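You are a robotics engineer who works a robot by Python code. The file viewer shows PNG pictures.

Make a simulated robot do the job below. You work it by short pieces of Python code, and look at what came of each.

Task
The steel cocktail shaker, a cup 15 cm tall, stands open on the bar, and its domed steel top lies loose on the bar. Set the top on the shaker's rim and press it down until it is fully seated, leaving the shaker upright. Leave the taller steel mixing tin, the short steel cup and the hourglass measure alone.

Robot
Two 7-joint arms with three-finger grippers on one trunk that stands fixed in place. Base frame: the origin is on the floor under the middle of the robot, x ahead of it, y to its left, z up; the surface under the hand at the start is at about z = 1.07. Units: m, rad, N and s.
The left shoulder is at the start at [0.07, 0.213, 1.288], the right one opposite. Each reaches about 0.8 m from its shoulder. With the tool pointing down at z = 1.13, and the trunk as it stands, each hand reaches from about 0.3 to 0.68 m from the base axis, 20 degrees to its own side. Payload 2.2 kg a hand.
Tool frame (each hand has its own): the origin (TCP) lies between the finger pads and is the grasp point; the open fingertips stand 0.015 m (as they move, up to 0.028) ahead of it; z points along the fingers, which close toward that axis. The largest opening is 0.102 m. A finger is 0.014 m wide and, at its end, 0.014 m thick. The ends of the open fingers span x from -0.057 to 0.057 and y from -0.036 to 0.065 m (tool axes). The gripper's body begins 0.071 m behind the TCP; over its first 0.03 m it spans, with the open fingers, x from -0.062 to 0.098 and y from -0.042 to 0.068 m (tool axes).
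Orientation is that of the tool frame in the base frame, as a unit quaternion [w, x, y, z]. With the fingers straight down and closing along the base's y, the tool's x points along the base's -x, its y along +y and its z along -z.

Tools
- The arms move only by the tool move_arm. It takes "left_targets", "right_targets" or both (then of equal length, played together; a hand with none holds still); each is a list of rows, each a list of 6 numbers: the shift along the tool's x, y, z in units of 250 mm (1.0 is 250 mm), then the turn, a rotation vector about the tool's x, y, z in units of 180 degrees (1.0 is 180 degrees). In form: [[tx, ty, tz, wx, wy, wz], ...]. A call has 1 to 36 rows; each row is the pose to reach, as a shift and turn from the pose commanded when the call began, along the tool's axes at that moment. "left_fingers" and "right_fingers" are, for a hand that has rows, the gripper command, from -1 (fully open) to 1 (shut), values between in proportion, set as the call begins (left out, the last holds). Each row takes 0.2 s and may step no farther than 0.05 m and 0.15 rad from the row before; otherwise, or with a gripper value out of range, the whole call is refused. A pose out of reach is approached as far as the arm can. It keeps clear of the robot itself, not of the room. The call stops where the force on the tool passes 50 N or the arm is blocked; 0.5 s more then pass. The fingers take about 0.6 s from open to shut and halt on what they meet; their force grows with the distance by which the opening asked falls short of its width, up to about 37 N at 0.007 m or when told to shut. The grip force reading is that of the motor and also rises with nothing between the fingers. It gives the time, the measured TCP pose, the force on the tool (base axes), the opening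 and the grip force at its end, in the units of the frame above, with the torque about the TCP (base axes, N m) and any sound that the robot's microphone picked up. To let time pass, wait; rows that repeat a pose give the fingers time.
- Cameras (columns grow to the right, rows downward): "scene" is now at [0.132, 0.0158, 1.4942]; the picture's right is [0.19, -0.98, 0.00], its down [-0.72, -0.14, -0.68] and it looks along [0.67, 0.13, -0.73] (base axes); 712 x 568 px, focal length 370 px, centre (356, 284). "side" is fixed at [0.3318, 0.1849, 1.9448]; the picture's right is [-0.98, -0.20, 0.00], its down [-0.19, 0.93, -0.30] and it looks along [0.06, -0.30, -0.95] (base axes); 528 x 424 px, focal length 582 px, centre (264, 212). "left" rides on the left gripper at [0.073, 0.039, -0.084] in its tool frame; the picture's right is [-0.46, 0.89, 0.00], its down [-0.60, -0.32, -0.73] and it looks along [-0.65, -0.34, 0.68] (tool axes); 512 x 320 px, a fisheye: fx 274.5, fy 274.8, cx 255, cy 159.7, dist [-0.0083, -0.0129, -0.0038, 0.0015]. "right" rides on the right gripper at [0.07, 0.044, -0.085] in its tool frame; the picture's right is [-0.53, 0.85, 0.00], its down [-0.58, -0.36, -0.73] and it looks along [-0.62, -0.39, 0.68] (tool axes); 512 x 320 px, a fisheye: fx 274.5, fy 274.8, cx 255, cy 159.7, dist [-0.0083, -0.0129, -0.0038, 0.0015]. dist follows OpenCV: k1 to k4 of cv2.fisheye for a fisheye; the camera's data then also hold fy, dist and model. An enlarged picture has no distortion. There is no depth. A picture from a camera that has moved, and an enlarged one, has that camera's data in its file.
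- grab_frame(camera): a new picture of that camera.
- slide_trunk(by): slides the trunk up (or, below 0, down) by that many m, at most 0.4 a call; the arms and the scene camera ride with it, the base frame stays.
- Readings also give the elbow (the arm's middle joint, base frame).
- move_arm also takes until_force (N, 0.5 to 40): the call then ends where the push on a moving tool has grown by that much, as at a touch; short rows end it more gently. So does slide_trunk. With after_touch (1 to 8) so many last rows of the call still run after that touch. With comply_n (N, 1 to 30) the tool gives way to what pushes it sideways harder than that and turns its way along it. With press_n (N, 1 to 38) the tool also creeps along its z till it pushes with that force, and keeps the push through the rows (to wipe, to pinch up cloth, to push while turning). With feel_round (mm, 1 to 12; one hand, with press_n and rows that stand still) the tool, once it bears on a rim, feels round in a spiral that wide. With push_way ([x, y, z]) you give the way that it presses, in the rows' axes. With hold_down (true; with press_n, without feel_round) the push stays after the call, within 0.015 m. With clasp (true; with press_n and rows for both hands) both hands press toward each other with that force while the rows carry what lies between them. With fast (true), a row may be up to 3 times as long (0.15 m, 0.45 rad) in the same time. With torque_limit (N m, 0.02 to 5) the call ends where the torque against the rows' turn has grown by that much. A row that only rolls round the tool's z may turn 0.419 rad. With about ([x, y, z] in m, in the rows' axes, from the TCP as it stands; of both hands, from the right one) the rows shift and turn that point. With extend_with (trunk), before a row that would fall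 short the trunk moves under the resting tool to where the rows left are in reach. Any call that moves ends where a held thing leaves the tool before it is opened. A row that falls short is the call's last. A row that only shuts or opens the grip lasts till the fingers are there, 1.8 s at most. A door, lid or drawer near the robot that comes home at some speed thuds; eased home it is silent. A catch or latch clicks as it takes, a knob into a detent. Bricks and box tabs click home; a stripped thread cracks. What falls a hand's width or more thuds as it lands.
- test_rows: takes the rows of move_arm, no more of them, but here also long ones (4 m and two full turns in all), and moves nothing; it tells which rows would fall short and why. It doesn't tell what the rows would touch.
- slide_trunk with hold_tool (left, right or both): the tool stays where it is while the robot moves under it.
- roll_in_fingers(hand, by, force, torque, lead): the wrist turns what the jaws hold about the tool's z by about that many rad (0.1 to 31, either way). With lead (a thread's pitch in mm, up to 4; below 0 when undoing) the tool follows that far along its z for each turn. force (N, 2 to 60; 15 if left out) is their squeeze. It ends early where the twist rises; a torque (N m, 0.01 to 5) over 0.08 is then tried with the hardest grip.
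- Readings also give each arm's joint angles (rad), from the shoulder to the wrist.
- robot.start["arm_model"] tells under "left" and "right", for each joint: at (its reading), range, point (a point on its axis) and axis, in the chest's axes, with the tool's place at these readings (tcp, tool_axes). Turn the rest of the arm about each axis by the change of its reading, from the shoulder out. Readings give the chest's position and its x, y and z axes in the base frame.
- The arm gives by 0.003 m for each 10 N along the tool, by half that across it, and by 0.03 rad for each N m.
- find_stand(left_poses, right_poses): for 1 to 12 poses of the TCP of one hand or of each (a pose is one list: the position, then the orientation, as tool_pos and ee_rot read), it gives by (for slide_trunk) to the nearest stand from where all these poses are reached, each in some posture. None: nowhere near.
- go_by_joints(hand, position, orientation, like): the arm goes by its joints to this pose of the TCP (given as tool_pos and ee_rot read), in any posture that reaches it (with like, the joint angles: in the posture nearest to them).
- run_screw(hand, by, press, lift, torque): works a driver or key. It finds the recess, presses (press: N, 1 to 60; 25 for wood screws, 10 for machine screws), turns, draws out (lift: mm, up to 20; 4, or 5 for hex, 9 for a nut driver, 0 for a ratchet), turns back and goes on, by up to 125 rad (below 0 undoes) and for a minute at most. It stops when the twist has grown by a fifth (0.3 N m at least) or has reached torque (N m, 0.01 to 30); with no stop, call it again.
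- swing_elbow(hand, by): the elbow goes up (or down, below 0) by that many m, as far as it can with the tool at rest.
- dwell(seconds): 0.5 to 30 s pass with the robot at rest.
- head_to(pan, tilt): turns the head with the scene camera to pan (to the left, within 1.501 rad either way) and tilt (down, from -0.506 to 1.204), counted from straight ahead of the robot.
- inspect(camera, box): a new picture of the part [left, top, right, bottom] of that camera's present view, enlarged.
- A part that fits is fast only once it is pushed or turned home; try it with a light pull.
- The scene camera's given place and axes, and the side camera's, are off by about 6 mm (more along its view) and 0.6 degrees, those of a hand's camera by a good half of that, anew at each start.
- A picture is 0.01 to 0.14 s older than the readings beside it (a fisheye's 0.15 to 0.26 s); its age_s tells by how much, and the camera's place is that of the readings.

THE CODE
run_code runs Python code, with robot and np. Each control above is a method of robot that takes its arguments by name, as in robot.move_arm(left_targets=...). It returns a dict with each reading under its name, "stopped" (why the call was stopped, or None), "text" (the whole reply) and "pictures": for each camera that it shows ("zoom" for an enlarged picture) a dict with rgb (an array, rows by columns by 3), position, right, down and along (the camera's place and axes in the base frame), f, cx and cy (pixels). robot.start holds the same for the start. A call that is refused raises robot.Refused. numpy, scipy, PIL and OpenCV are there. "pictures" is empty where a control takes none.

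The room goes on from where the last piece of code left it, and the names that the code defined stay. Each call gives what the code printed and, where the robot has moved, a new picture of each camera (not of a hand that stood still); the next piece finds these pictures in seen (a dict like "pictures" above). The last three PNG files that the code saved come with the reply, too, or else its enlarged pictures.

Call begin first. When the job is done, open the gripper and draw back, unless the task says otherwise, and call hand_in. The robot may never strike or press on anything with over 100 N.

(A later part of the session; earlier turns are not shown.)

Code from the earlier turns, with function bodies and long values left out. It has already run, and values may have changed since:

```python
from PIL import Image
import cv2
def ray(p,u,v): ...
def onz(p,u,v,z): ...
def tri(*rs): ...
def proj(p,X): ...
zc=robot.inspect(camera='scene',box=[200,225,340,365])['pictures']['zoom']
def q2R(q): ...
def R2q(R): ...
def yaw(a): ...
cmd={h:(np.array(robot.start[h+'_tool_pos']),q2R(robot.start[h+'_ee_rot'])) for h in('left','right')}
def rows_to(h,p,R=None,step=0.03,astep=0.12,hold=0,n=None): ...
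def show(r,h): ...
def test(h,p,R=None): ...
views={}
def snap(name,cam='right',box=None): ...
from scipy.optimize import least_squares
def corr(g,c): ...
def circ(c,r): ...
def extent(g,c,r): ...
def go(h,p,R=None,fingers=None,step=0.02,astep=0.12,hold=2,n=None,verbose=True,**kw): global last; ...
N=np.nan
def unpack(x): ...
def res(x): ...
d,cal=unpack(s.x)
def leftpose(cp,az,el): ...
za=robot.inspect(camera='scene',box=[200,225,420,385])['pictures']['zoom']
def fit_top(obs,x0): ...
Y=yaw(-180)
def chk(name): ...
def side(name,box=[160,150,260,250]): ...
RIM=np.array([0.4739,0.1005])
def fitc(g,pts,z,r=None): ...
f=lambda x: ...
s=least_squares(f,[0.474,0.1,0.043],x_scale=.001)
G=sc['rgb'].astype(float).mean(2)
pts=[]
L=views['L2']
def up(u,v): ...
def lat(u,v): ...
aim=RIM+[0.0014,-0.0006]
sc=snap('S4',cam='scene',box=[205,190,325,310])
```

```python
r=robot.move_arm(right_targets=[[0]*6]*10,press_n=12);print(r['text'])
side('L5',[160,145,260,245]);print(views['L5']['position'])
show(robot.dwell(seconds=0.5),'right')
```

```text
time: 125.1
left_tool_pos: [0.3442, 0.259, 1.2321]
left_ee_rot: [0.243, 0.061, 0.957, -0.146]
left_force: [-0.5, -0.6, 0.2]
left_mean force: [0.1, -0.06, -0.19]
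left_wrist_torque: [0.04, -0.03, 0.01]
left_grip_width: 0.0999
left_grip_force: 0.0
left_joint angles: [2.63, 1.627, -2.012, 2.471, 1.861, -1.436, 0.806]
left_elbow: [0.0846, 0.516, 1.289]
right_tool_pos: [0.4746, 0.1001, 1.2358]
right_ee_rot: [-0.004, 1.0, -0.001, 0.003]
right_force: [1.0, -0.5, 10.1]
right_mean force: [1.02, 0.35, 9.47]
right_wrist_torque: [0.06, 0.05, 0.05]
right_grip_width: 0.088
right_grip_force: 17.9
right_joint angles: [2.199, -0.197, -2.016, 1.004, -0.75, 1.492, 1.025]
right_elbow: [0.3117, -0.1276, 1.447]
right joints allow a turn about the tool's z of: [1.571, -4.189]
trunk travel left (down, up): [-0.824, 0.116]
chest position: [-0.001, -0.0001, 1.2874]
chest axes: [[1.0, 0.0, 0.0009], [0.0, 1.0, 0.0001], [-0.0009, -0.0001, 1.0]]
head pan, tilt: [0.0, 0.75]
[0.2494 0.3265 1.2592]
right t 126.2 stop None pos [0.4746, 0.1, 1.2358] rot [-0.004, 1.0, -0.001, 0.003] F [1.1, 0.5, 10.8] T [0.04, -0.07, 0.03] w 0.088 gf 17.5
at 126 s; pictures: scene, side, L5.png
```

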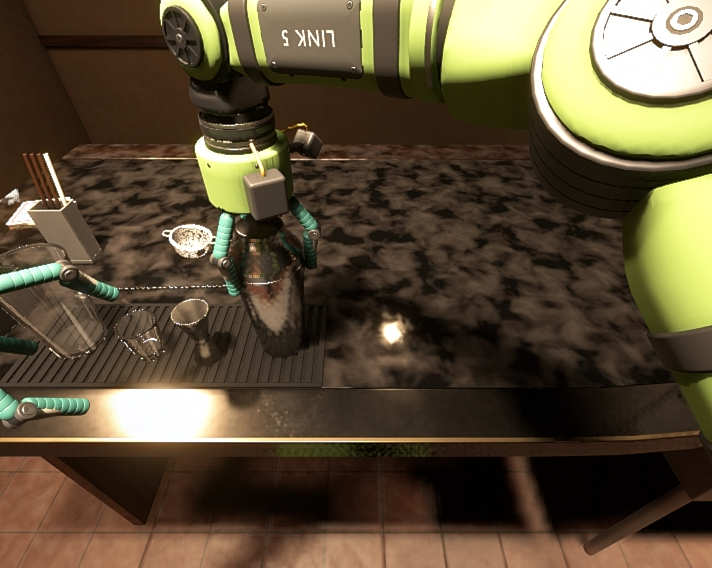

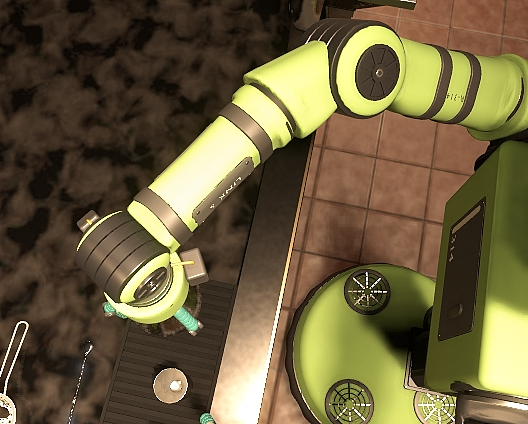

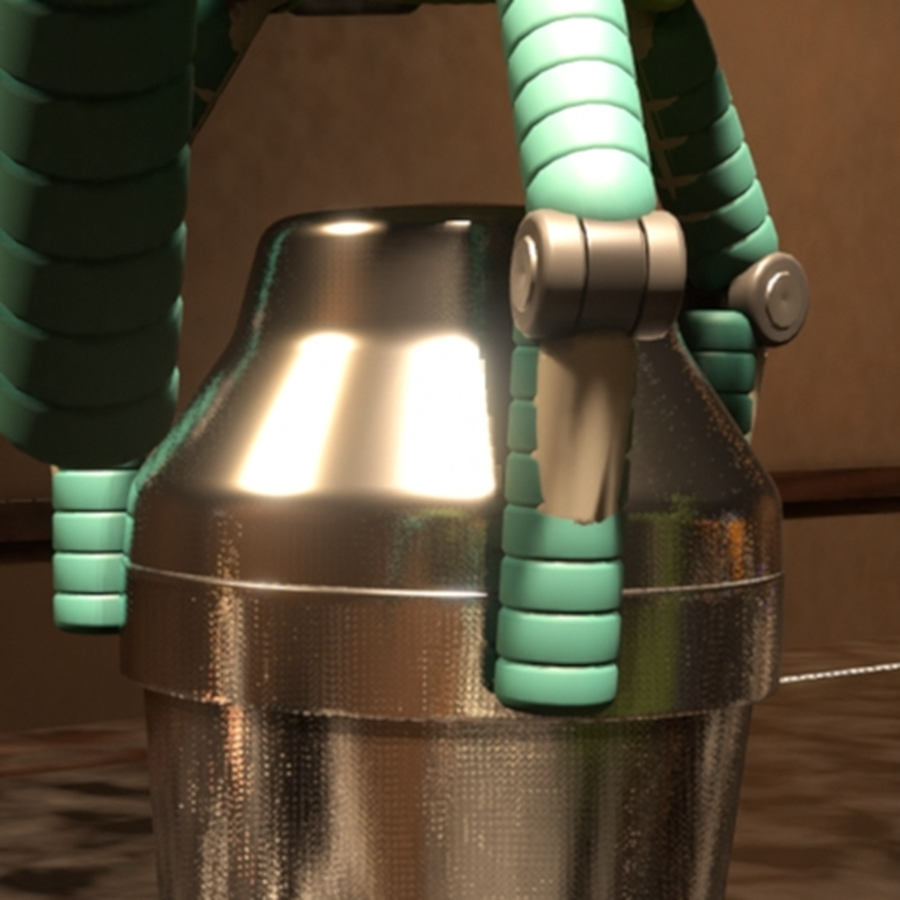

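```python
r=robot.move_arm(right_targets=[[0,0,-0.0015/0.25,0,0,0],[0,0,-0.003/0.25,0,0,0],[0,0,-0.003/0.25,0,0,0]]);show(r,'right')
r=robot.move_arm(right_targets=[[0]*6]*4,right_fingers=-1);show(r,'right')
cmd['right']=(np.array(r['right_tool_pos']),q2R(r['right_ee_rot']))
r=go('right',[0.4745,0.1003,1.262],Y,step=0.004,until_force=3,hold=0)
if not r['stopped']:
    r=go('right',[0.4745,0.1003,1.32],Y,step=0.012)
    side('L6',[160,145,260,245])
    r=go('right',[0.4745,0.1003,1.32],Y,fingers=1,hold=5)
    side('L7',[140,160,280,300])
```

```text
right t 126.8 stop None pos [0.4746, 0.1001, 1.2358] rot [-0.004, 1.0, -0.001, 0.002] F [0.9, -0.5, 7.4] T [0.11, -0.04, -0.02] w 0.088 gf 18.2
right t 128.4 stop None pos [0.4752, 0.1001, 1.236] rot [-0.004, 1.0, -0.001, 0.002] F [-0.5, -0.1, 0.0] T [-0.02, 0.03, 0.02] w 0.1 gf 0.2
right t 130.3 stop None pos [0.4741, 0.1025, 1.2566] rot [0.006, 1.0, -0.001, -0.003] F [-0.9, -0.1, -0.5] T [-0.01, -0.02, 0.02] w 0.1 gf 0.0
right t 132.3 stop None pos [0.4743, 0.1043, 1.3163] rot [0.005, 1.0, 0.0, -0.001] F [0.4, -0.1, 0.1] T [0.01, 0.0, 0.03] w 0.1 gf 0.0
right t 134.8 stop None pos [0.474, 0.1044, 1.3163] rot [0.005, 1.0, 0.0, -0.001] F [0.0, -0.2, 0.1] T [0.01, 0.02, -0.01] w 0.0001 gf 37.0
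at 135 s; pictures: scene, right, side, L6.png, L7.png
```

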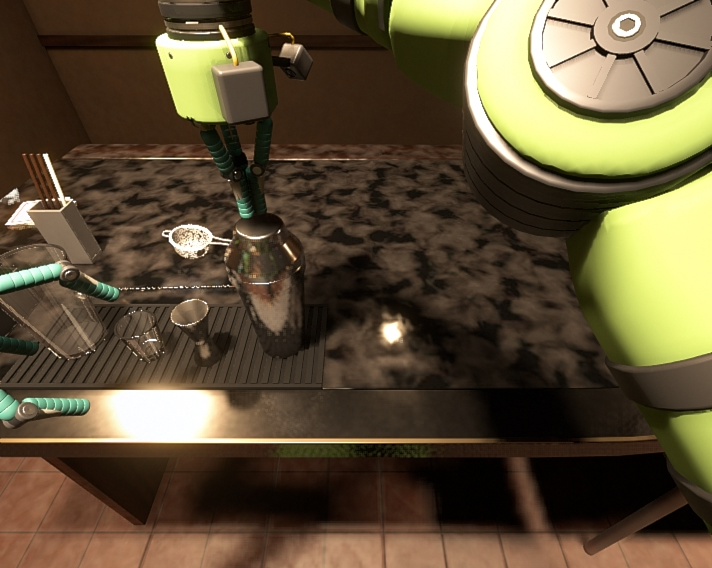

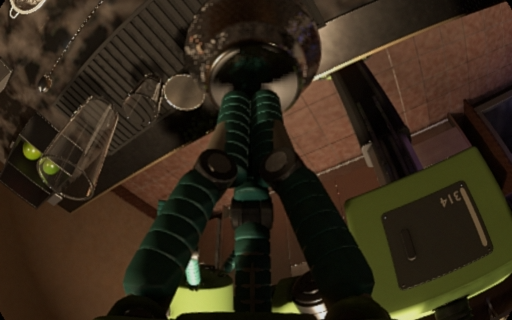

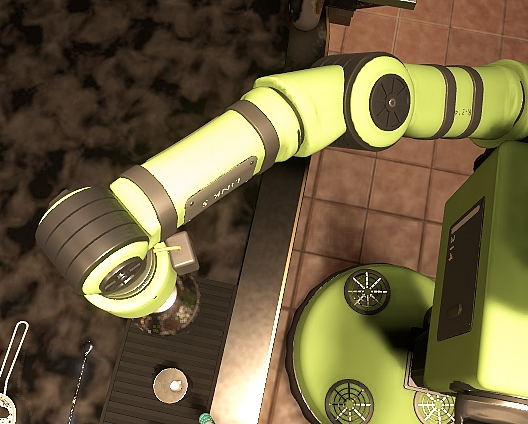

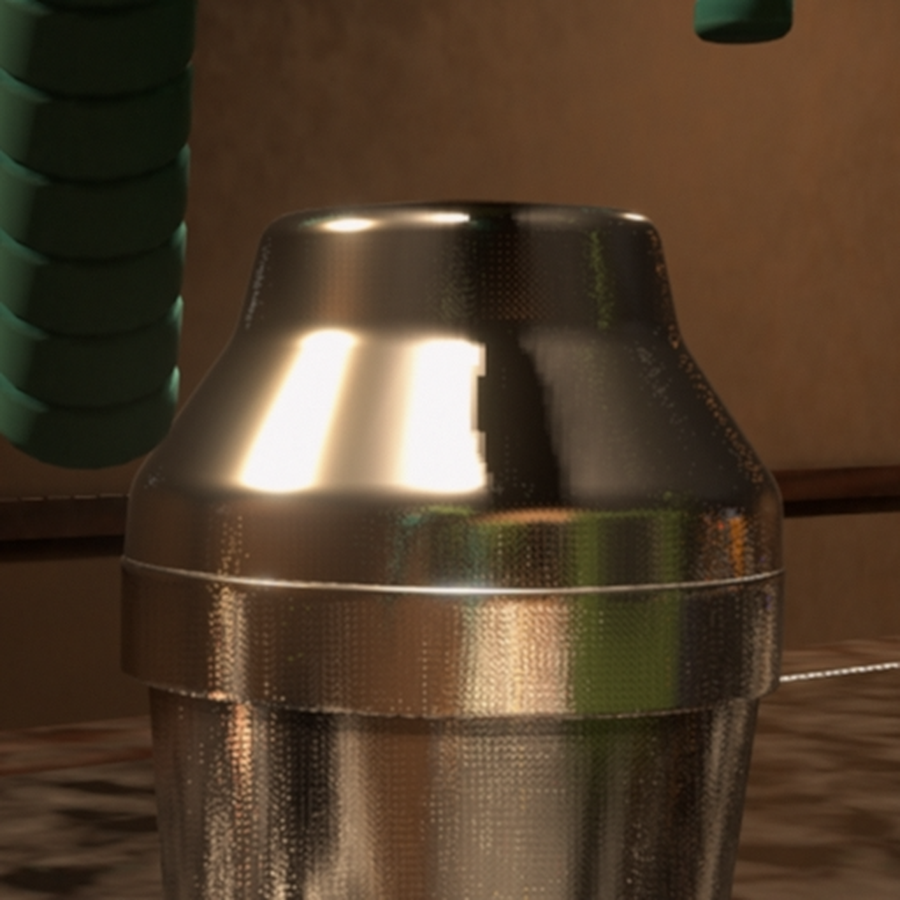

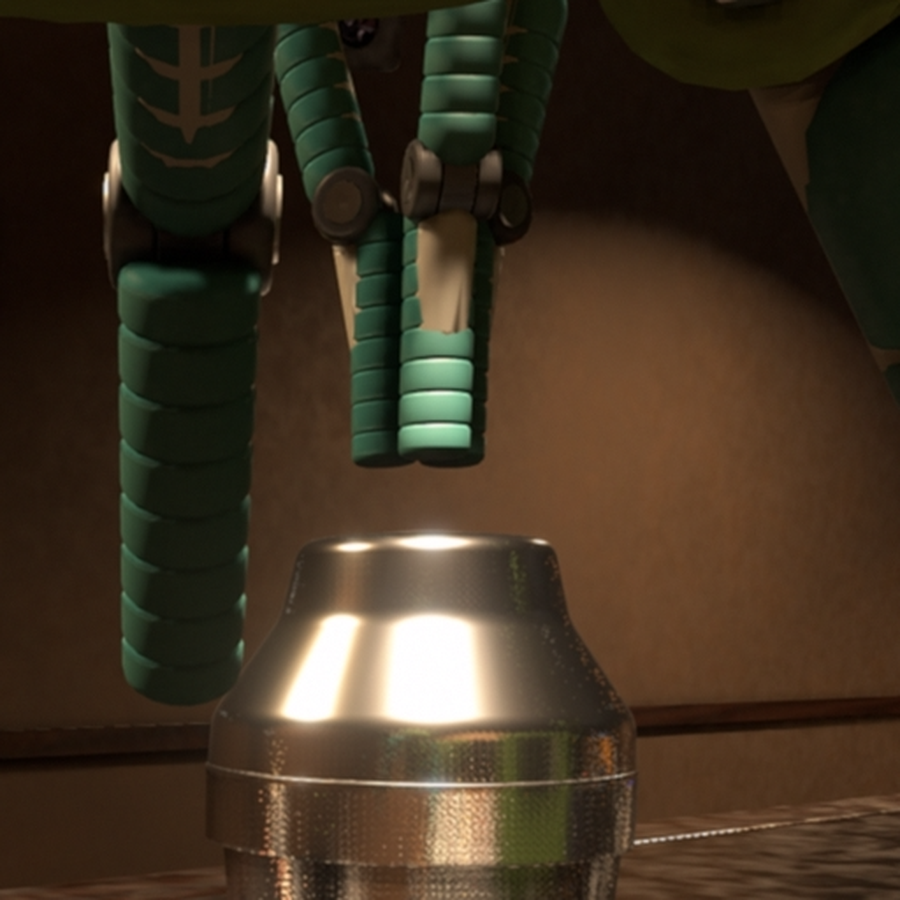

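```python
cmd['right']=(np.array(r['right_tool_pos']),q2R(r['right_ee_rot']))
r=go('right',[0.4742,0.1004,1.309],Y,step=0.003,hold=3)
e=np.array(r['right_tool_pos'][:2])-[0.4742,0.1004];print(e)
aim=np.array([0.4742,0.1004])-0.6*e
r=go('right',[*aim,1.292],Y,step=0.001,until_force=3,hold=0,verbose=True)
side('L8',[160,145,260,245])
if r['stopped']:
    r=robot.move_arm(right_targets=[[0]*6]*15,press_n=25);print(r['text'])
    side('L9',[160,145,260,245])
```

```text
right t 136.6 stop None pos [0.4748, 0.1005, 1.3083] rot [0.002, 1.0, 0.0, -0.003] F [-0.2, 0.0, -0.8] T [0.01, 0.03, 0.0] w 0.0001 gf 36.7
[0.0006 0.0001]
time: 139.0
left_tool_pos: [0.3447, 0.2605, 1.2319]
left_ee_rot: [0.242, 0.06, 0.957, -0.146]
left_force: [0.6, -0.6, -0.5]
left_wrist_torque: [0.02, 0.02, -0.03]
left_grip_width: 0.0999
left_grip_force: 0.1
left_joint angles: [2.628, 1.627, -2.012, 2.473, 1.859, -1.435, 0.806]
left_elbow: [0.0846, 0.516, 1.289]
right_tool_pos: [0.4734, 0.1004, 1.3039]
right_ee_rot: [0.001, 1.0, 0.0, -0.002]
right_force: [0.6, -1.3, 0.1]
right_wrist_torque: [-0.01, 0.0, -0.02]
right_grip_width: 0.0001
right_grip_force: 37.1
right_joint angles: [2.21, -0.25, -1.861, 0.752, -0.826, 1.745, 0.974]
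right_elbow: [0.3045, -0.1115, 1.4513]
right joints allow a turn about the tool's z of: [1.92, -4.014]
trunk travel left (down, up): [-0.825, 0.115]
chest position: [-0.0012, -0.0003, 1.2872]
chest axes: [[1.0, 0.0, 0.0], [0.0, 1.0, 0.0001], [0.0, -0.0001, 1.0]]
head pan, tilt: [0.0, 0.75]
stopped in row 9 (right hand): the force on the tool changed by as much as was asked; the commanded pose now lies on the row's line, as far along as the tool got
right t 139.0 stop stopped in row 9 (right hand): the force on the tool changed by as much as was asked; the commanded pose now lies on the row's line, as far along as the tool got pos [0.4734, 0.1004, 1.3039] rot [0.001, 1.0, 0.0, -0.002] F [0.6, -1.3, 0.1] T [-0.01, 0.0, -0.02] w 0.0001 gf 37.1
time: 142.7
left_tool_pos: [0.3436, 0.2599, 1.2328]
left_ee_rot: [0.243, 0.061, 0.957, -0.146]
left_force: [-0.2, 0.3, 0.0]
left_mean force: [0.1, 0.13, 0.04]
left_wrist_torque: [-0.01, -0.01, -0.01]
left_grip_width: 0.0999
left_grip_force: 0.0
left_joint angles: [2.628, 1.627, -2.012, 2.473, 1.859, -1.435, 0.806]
left_elbow: [0.0846, 0.516, 1.289]
right_tool_pos: [0.4729, 0.0982, 1.304]
right_ee_rot: [-0.005, 1.0, 0.0, 0.007]
right_force: [3.4, 1.2, 25.0]
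right_mean force: [2.68, 1.01, 22.28]
right_wrist_torque: [0.07, -0.1, 0.01]
right_grip_width: 0.0001
right_grip_force: 34.0
right_joint angles: [2.215, -0.223, -1.857, 0.801, -0.836, 1.71, 0.99]
right_elbow: [0.3051, -0.1188, 1.4555]
right joints allow a turn about the tool's z of: [2.094, -4.014]
trunk travel left (down, up): [-0.825, 0.115]
chest position: [-0.0022, -0.0003, 1.2868]
chest axes: [[1.0, 0.0, 0.0021], [0.0, 1.0, 0.0003], [-0.0021, -0.0003, 1.0]]
head pan, tilt: [0.0, 0.75]
at 143 s; pictures: scene, right, side, L8.png, L9.png
```

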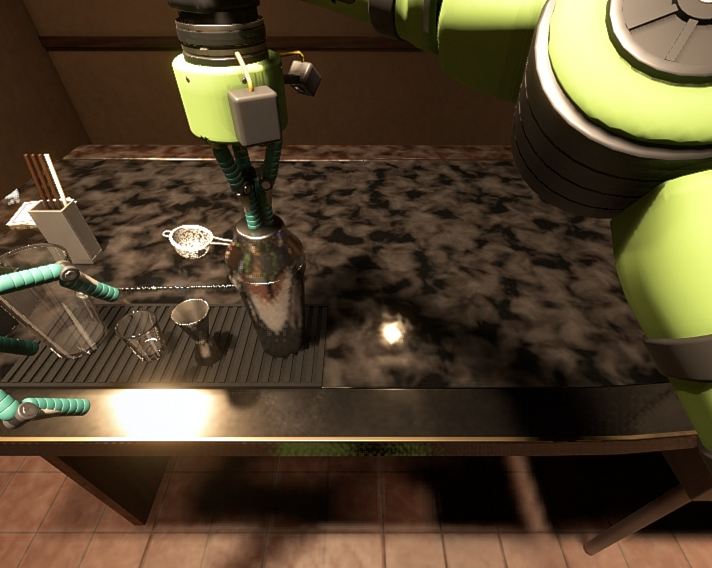

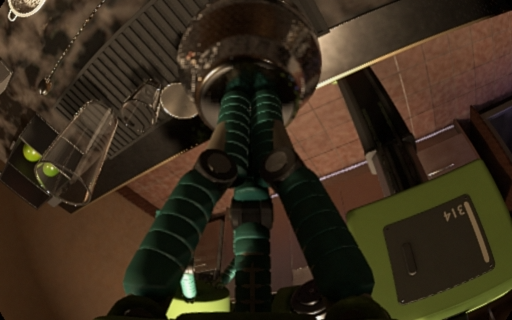

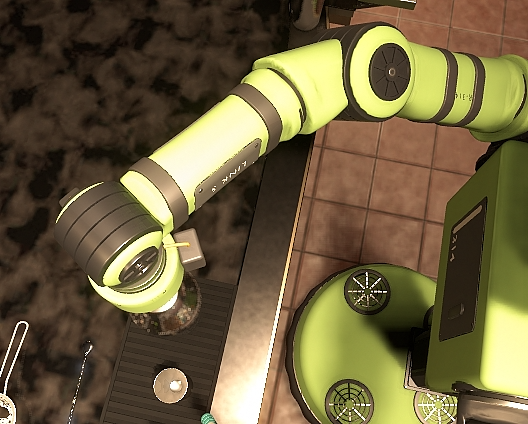

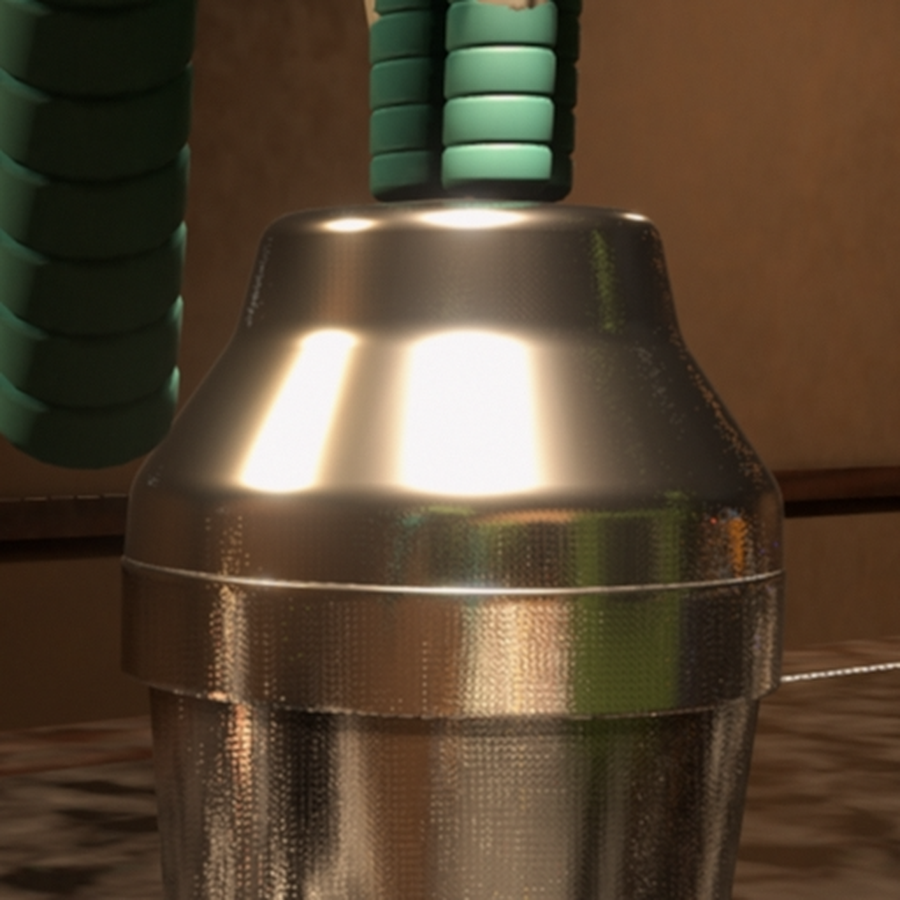

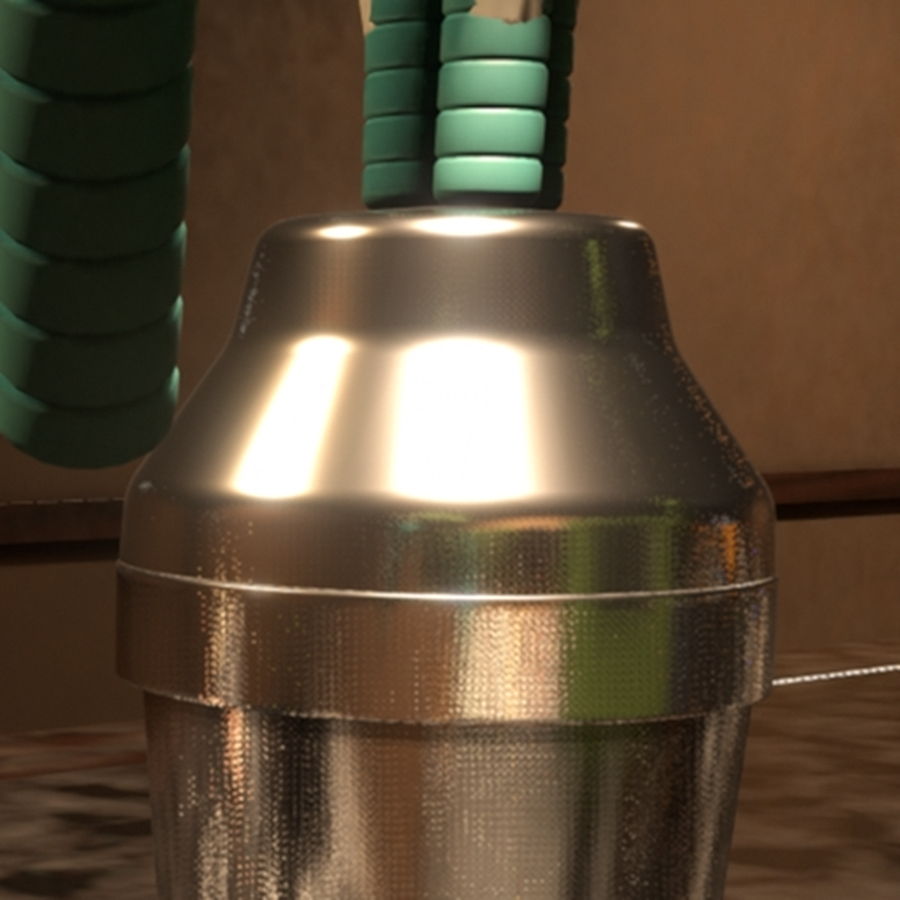

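```python
sx=0.0006/0.25;sy=-0.0003/0.25
r=robot.move_arm(right_targets=[[sx*min(1,(i+1)/5),sy*min(1,(i+1)/5),0,0,0,0] for i in range(18)],press_n=37);print(r['text'])
side('L10',[160,145,260,245])
```

```text
time: 147.0
left_tool_pos: [0.3406, 0.2592, 1.2332]
left_ee_rot: [0.244, 0.061, 0.957, -0.147]
left_force: [-0.4, -0.5, 0.6]
left_mean force: [0.18, -0.03, 0.0]
left_wrist_torque: [0.0, 0.06, 0.01]
left_grip_width: 0.0999
left_grip_force: 0.1
left_joint angles: [2.628, 1.627, -2.012, 2.473, 1.859, -1.435, 0.806]
left_elbow: [0.0846, 0.516, 1.289]
right_tool_pos: [0.4733, 0.0983, 1.3038]
right_ee_rot: [-0.008, 1.0, -0.001, 0.01]
right_force: [3.3, 1.4, 35.4]
right_mean force: [3.82, 1.47, 37.01]
right_wrist_torque: [0.07, -0.09, -0.01]
right_grip_width: 0.0001
right_grip_force: 33.5
right_joint angles: [2.211, -0.22, -1.855, 0.805, -0.84, 1.702, 0.991]
right_elbow: [0.3061, -0.1188, 1.4525]
right joints allow a turn about the tool's z of: [2.094, -4.014]
trunk travel left (down, up): [-0.825, 0.115]
chest position: [-0.0032, -0.0011, 1.2883]
chest axes: [[1.0, 0.0, 0.0032], [0.0, 1.0, 0.0004], [-0.0032, -0.0004, 1.0]]
head pan, tilt: [0.0, 0.75]
at 148 s; pictures: scene, side, L10.png
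```

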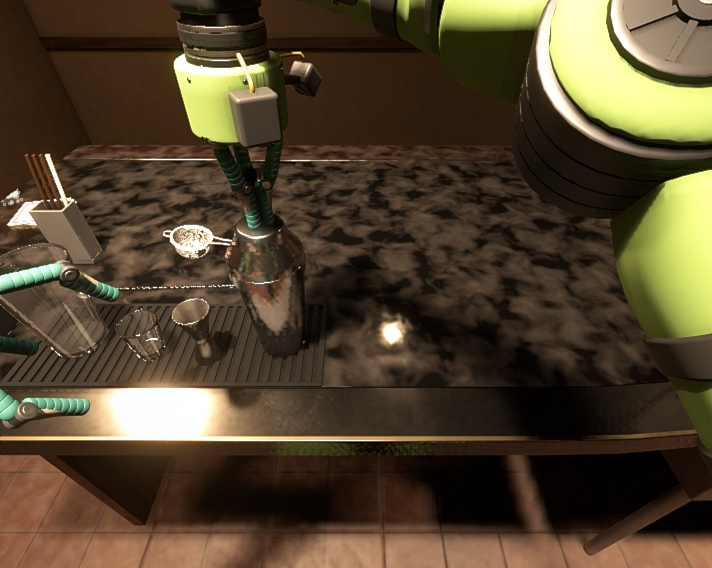

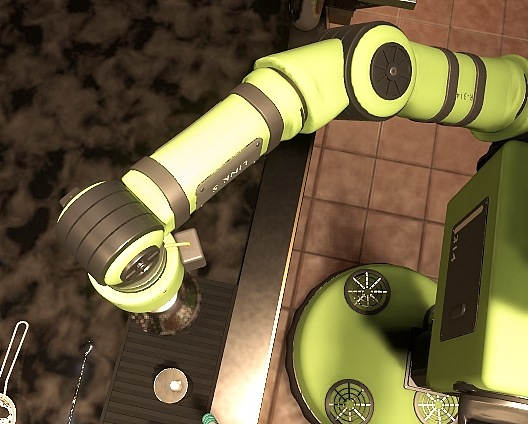

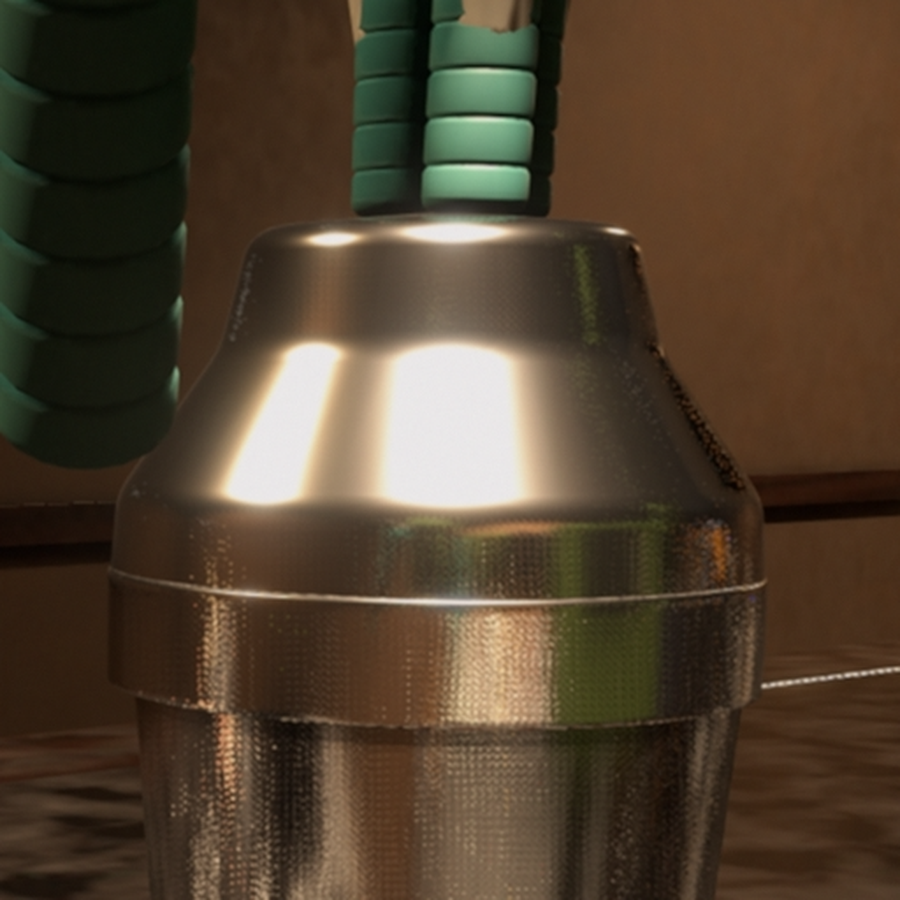

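```python
r=robot.move_arm(right_targets=[[0,0,-0.002*(i+1)/0.25,0,0,0] for i in range(16)]+[[0,0,-0.032/0.25,0,0,0]]*2);print(r['text'])
cmd['right']=(np.array(r['right_tool_pos']),q2R(r['right_ee_rot']))
side('L11',[160,145,260,245])
sc=snap('S5',cam='scene',box=[205,205,325,325]);Image.fromarray(sc['rgb']).save('S5.png')
a=views['L8']['rgb'][::-1,::-1];b=views['L11']['rgb'][::-1,::-1];c=views['L2']['rgb'][::-1,::-1]
def lineY(im,u,v0,v1):
    G=cv2.GaussianBlur(im.astype(float).mean(2),(0,0),0.7);col=G[v0:v1,u-2:u+3].mean(1);i=int(col.argmax());i=min(max(i,1),len(col)-2)
    return round(v0+i+0.5*(col[i-1]-col[i+1])/(col[i-1]-2*col[i]+col[i+1]),2)
for nm in('L4','L6','L8','L11'):
    im=views[nm]['rgb'][::-1,::-1];print(nm,[lineY(im,u,315,345) for u in(85,160,200,400,430)],'spoon',lineY(im,490,370,392))
```

```text
time: 150.3
left_tool_pos: [0.3464, 0.26, 1.2322]
left_ee_rot: [0.242, 0.06, 0.957, -0.146]
left_force: [0.4, -0.6, 0.6]
left_wrist_torque: [0.0, -0.03, 0.0]
left_grip_width: 0.0999
left_grip_force: 0.1
left_joint angles: [2.628, 1.627, -2.011, 2.471, 1.861, -1.436, 0.806]
left_elbow: [0.0846, 0.516, 1.289]
right_tool_pos: [0.4725, 0.0998, 1.3067]
right_ee_rot: [0.0, 1.0, 0.002, 0.001]
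right_force: [0.6, -0.2, -0.4]
right_wrist_torque: [-0.01, 0.0, 0.01]
right_grip_width: 0.0001
right_grip_force: 36.7
right_joint angles: [2.21, -0.248, -1.852, 0.752, -0.836, 1.745, 0.972]
right_elbow: [0.3058, -0.1135, 1.4505]
right joints allow a turn about the tool's z of: [1.92, -4.014]
trunk travel left (down, up): [-0.825, 0.115]
chest position: [-0.0011, 0.001, 1.2867]
chest axes: [[1.0, 0.0, 0.0], [0.0, 1.0, 0.0001], [0.0, -0.0001, 1.0]]
head pan, tilt: [0.0, 0.75]
stopped in row 12 (right hand): the held thing left the tool; the commanded pose is now the measured one
L4 [np.float64(321.47), np.float64(331.23), np.float64(332.79), np.float64(330.32), np.float64(326.61)] spoon 380.17
L6 [np.float64(321.63), np.float64(331.58), np.float64(333.22), np.float64(331.2), np.float64(327.54)] spoon 380.11
L8 [np.float64(321.64), np.float64(331.65), np.float64(333.25), np.float64(331.45), np.float64(327.69)] spoon 380.21
L11 [np.float64(324.09), np.float64(334.92), np.float64(336.71), np.float64(335.26), np.float64(331.82)] spoon 381.04
at 151 s; pictures: scene, left, side, L11.png, S5.png
```

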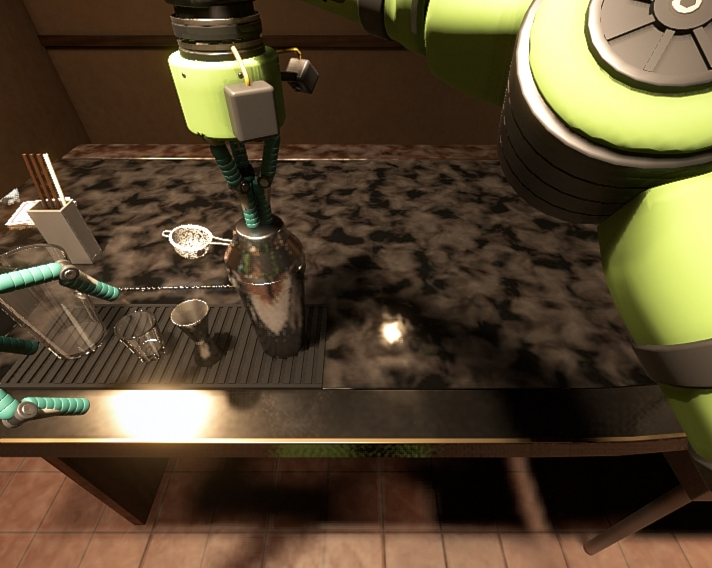

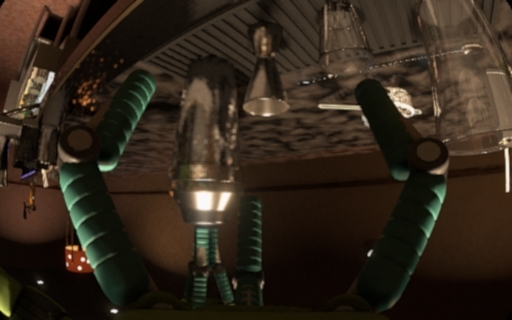

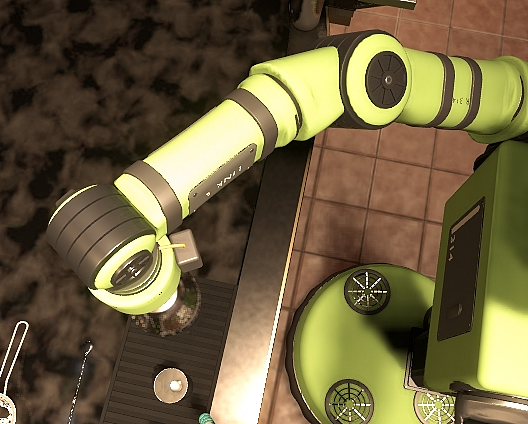

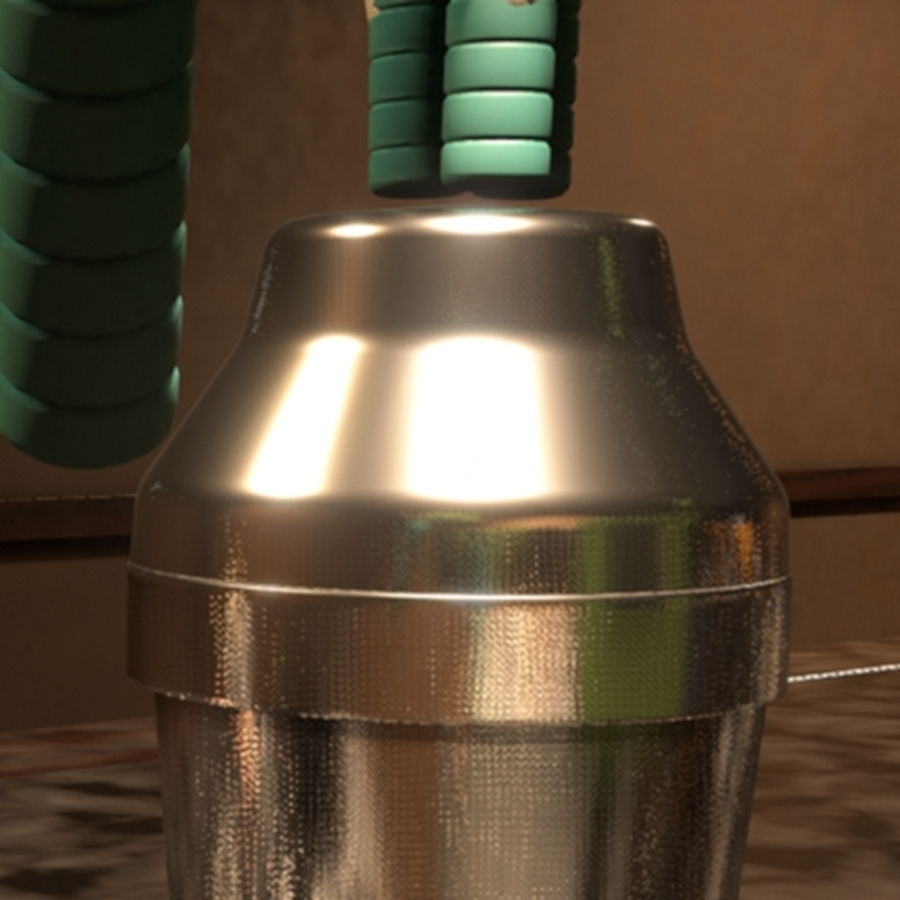

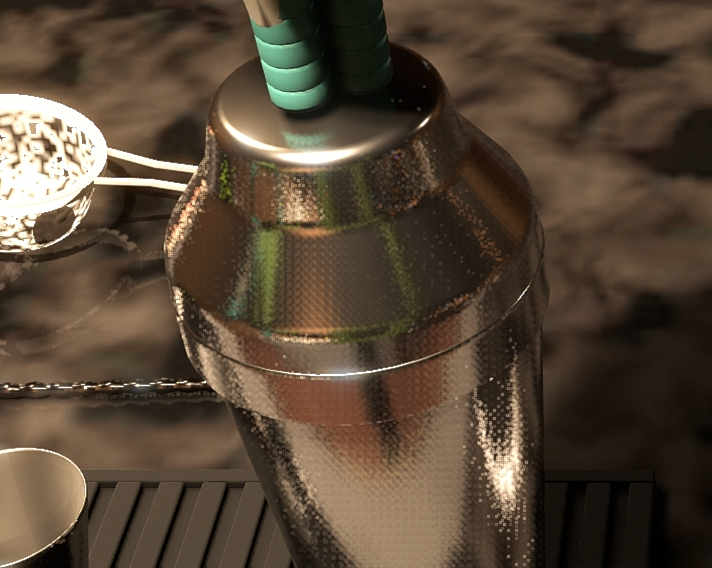

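```python
B=[165,85,295,215]
def ref(name):
    g=snap(name,cam='left',box=B);return g
ref('M0')
r=go('right',[0.4745,0.1010,1.307],Y,step=0.002,hold=3)
r=go('right',[0.4745,0.1010,1.295],Y,step=0.001,until_force=3,hold=0,verbose=False)
if r['stopped']:
    r=robot.move_arm(right_targets=[[0.001/0.25*min(1,(i+1)/8),-0.0005/0.25*min(1,(i+1)/8),0,0,0,0] for i in range(36)],press_n=38)
    show(r,'right');print(r.get('right_mean force'),[l for l in r['text'].split('\n') if 'heard' in l])
    r=robot.move_arm(right_targets=[[0,0,-0.002*(i+1)/0.25,0,0,0] for i in range(12)]+[[0,0,-0.024/0.25,0,0,0]]*2);show(r,'right')
    cmd['right']=(np.array(r['right_tool_pos']),q2R(r['right_ee_rot']))
ref('M1')
side('L12',[160,145,260,245])
im=views['L12']['rgb'][::-1,::-1];print([lineY(im,u,315,345) for u in(85,160,200,400,430)],'spoon',lineY(im,490,370,392))
Image.fromarray(np.hstack([views[k]['rgb'][::-1,::-1] for k in('M0','M1')])).resize((1536,768),Image.LANCZOS).save('M.png')
```

```text
right t 152.9 stop None pos [0.4756, 0.0999, 1.3046] rot [0.0, 1.0, 0.002, 0.001] F [0.2, -0.8, 0.1] T [-0.01, 0.02, -0.03] w 0.0001 gf 37.0
time: 154.6
left_tool_pos: [0.3466, 0.2601, 1.2318]
left_ee_rot: [0.243, 0.06, 0.957, -0.147]
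left_force: [0.4, 0.9, -0.5]
left_wrist_torque: [0.04, -0.01, -0.01]
left_grip_width: 0.0999
left_grip_force: 0.1
left_joint angles: [2.628, 1.627, -2.011, 2.471, 1.859, -1.435, 0.806]
left_elbow: [0.0839, 0.5171, 1.2865]
right_tool_pos: [0.4771, 0.1002, 1.3035]
right_ee_rot: [0.0, 1.0, 0.002, 0.0]
right_force: [-1.9, -0.7, 0.1]
right_wrist_torque: [-0.02, 0.01, 0.02]
right_grip_width: 0.0001
right_grip_force: 37.0
right_joint angles: [2.201, -0.257, -1.855, 0.73, -0.841, 1.751, 0.96]
right_elbow: [0.304, -0.1119, 1.4473]
right joints allow a turn about the tool's z of: [1.92, -4.014]
trunk travel left (down, up): [-0.825, 0.115]
chest position: [-0.0009, 0.0011, 1.2866]
chest axes: [[1.0, 0.0, -0.0001], [0.0, 1.0, 0.0], [0.0001, 0.0, 1.0]]
head pan, tilt: [0.0, 0.75]
stopped in row 6 (right hand): the force on the tool changed by as much as was asked; the commanded pose now lies on the row's line, as far along as the tool got
right t 162.0 stop None pos [0.4763, 0.0988, 1.3033] rot [-0.007, 1.0, -0.002, 0.009] F [4.0, 2.6, 37.9] T [0.09, -0.01, 0.0] w 0.0001 gf 33.8
[3.92, 1.82, 37.95] []
right t 164.9 stop stopped in row 13 (right hand): the held thing left the tool; the commanded pose is now the measured one pos [0.4762, 0.1001, 1.3049] rot [0.001, 1.0, 0.0, 0.001] F [-0.6, -1.4, -1.1] T [0.01, 0.0, 0.01] w 0.0001 gf 37.5
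[np.float64(325.02), np.float64(336.52), np.float64(338.36), np.float64(337.22), np.float64(333.97)] spoon 381.0
at 166 s; pictures: scene, right, side, L12.png, M.png
```

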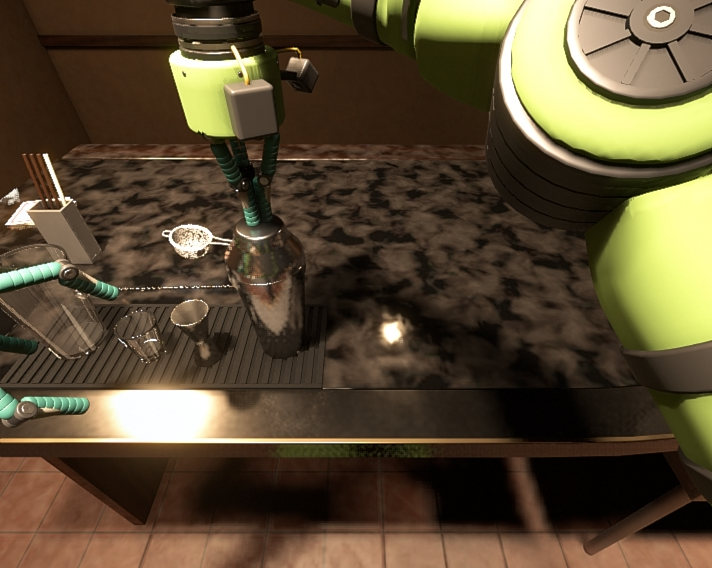

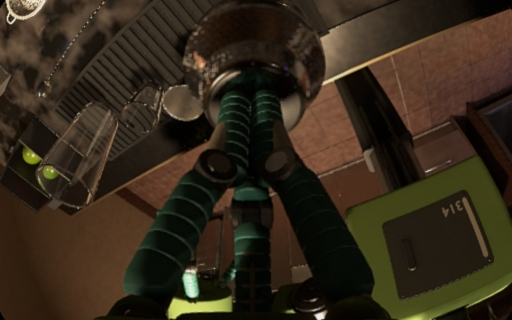

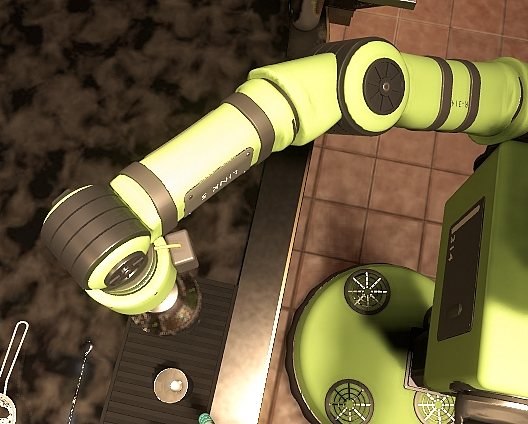

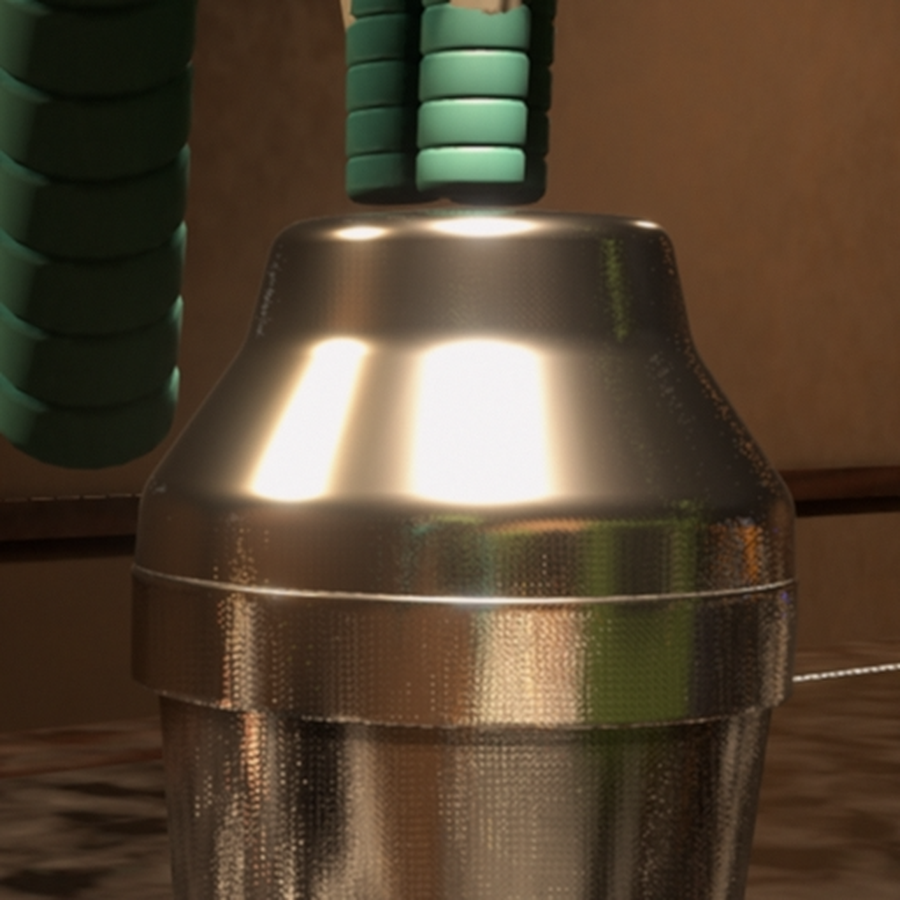

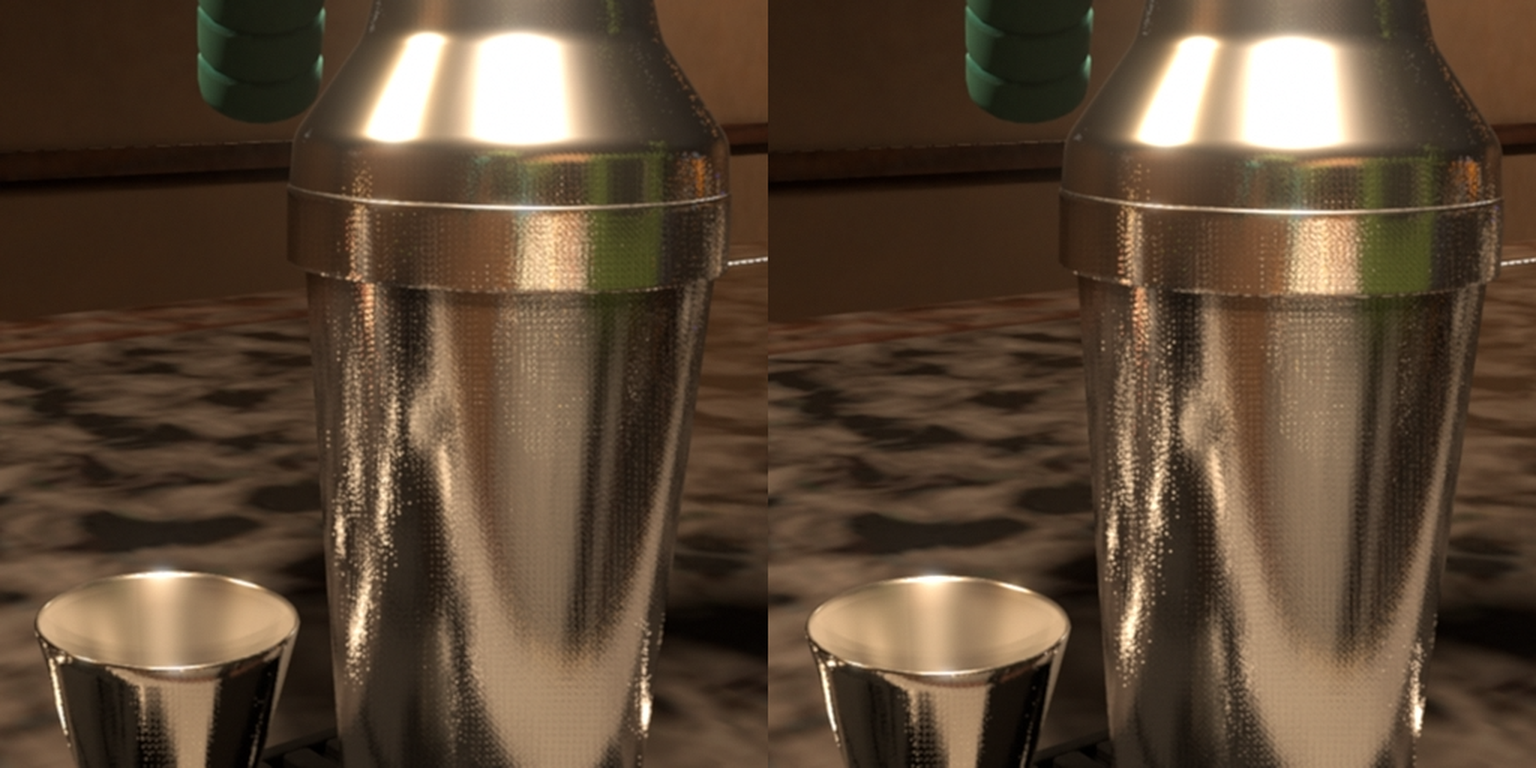

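```python
r=go('right',[0.474,0.1005,1.325],Y,step=0.005)
r=go('right',[0.474,0.1005,1.325],Y,fingers=-1,hold=4)
r=go('right',[0.474,0.1005,1.303],Y,step=0.005,hold=3)
g=snap('V0',box=[165,0,345,180]);print(g['tp'])
Image.fromarray(g['rgb']).save('V0.png')
```

```text
right t 167.6 stop None pos [0.4745, 0.1001, 1.3236] rot [0.001, 1.0, -0.001, 0.0] F [-1.0, 0.1, 0.7] T [-0.01, 0.02, 0.0] w 0.0001 gf 36.6
right t 169.3 stop None pos [0.4744, 0.1001, 1.3238] rot [0.001, 1.0, 0.0, -0.001] F [0.0, 0.1, 0.6] T [0.01, 0.0, 0.0] w 0.0996 gf 0.1
right t 171.0 stop None pos [0.4745, 0.1002, 1.3027] rot [0.001, 1.0, -0.001, -0.001] F [0.3, 0.4, -0.4] T [-0.04, 0.0, 0.0] w 0.0996 gf 0.1
[0.4745 0.1002 1.3028]
at 172 s; pictures: scene, right, side, V0.png
```

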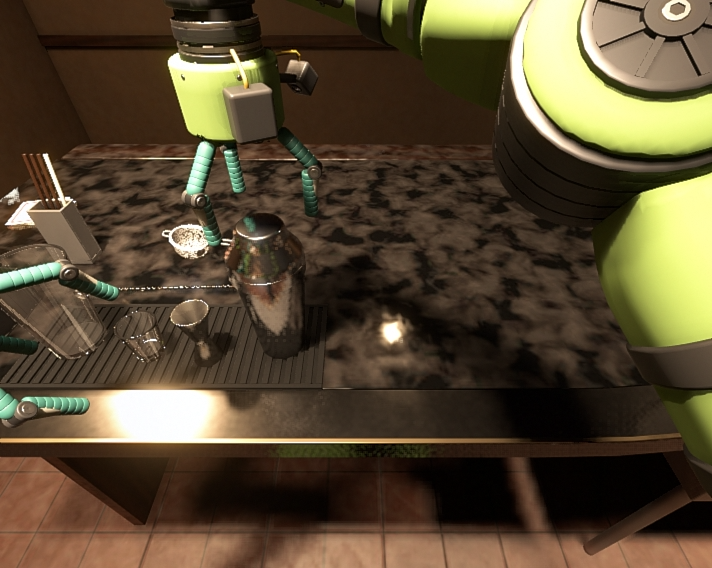

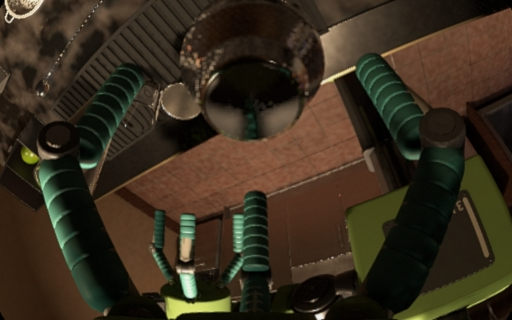

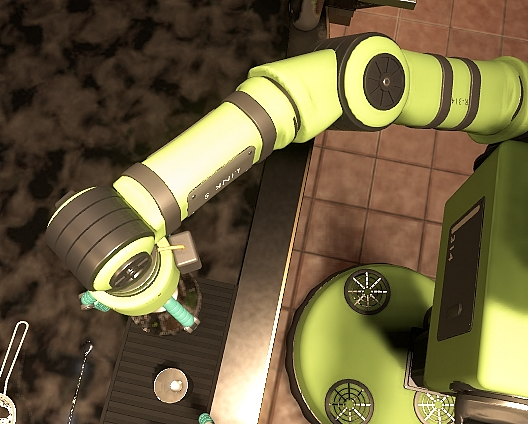

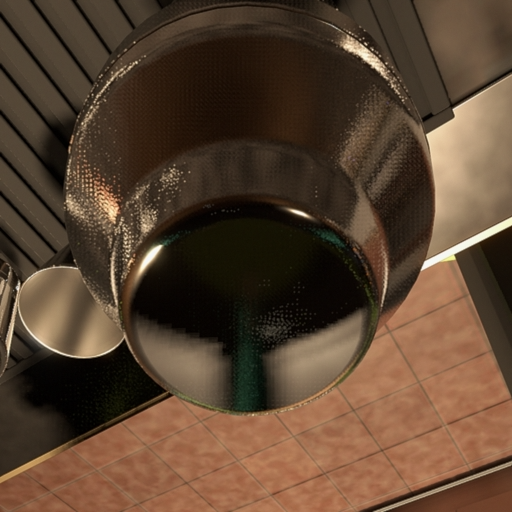

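```python
def fit_top2(obs,x0,dz):
    def res(x):
        o=[]
        for k,f,e in obs:
            c,r=d[f];rr=(extent(corr(views[k],cal),[x[0],x[1],c[2]+dz],r)-np.array(e,float))/3;o+=list(rr[~np.isnan(rr)])
        return np.array(o)
    s=least_squares(res,x0,x_scale=0.001);print(s.x.round(4),s.fun.round(1));return s.x
c2=fit_top2([('V0','cap',(121,381,196,415)),('V0','b0',(63,436,N,N)),('V0','neck',(111,392,138,N))],[0.474,0.1],0.1432)+[0.0007,0.0002]
r=go('right',[*c2,1.262],Y,step=0.005,until_force=3)
if not r['stopped']:
    e=np.array(r['right_tool_pos'][:2])-c2;print(e);aim=c2-0.6*e
    r=go('right',[*aim,1.2355],Y,step=0.003,until_force=3)
side('L13',[160,145,260,245])
```

```text
[0.4742 0.1   ] [ 1.4 -1.6 -0.  -2.   1.9 -1.1  0.3 -0.8  0.2]
right t 173.9 stop None pos [0.4757, 0.0999, 1.2606] rot [0.001, 1.0, -0.001, -0.001] F [-0.6, 0.6, 0.3] T [0.02, 0.0, 0.0] w 0.0996 gf 0.1
[ 0.00079378 -0.00025353]
right t 176.3 stop None pos [0.4755, 0.1, 1.2346] rot [0.001, 1.0, 0.0, 0.0] F [-0.1, -0.5, -0.2] T [0.04, 0.03, -0.02] w 0.0996 gf 0.0
at 177 s; pictures: scene, right, side, L13.png
```

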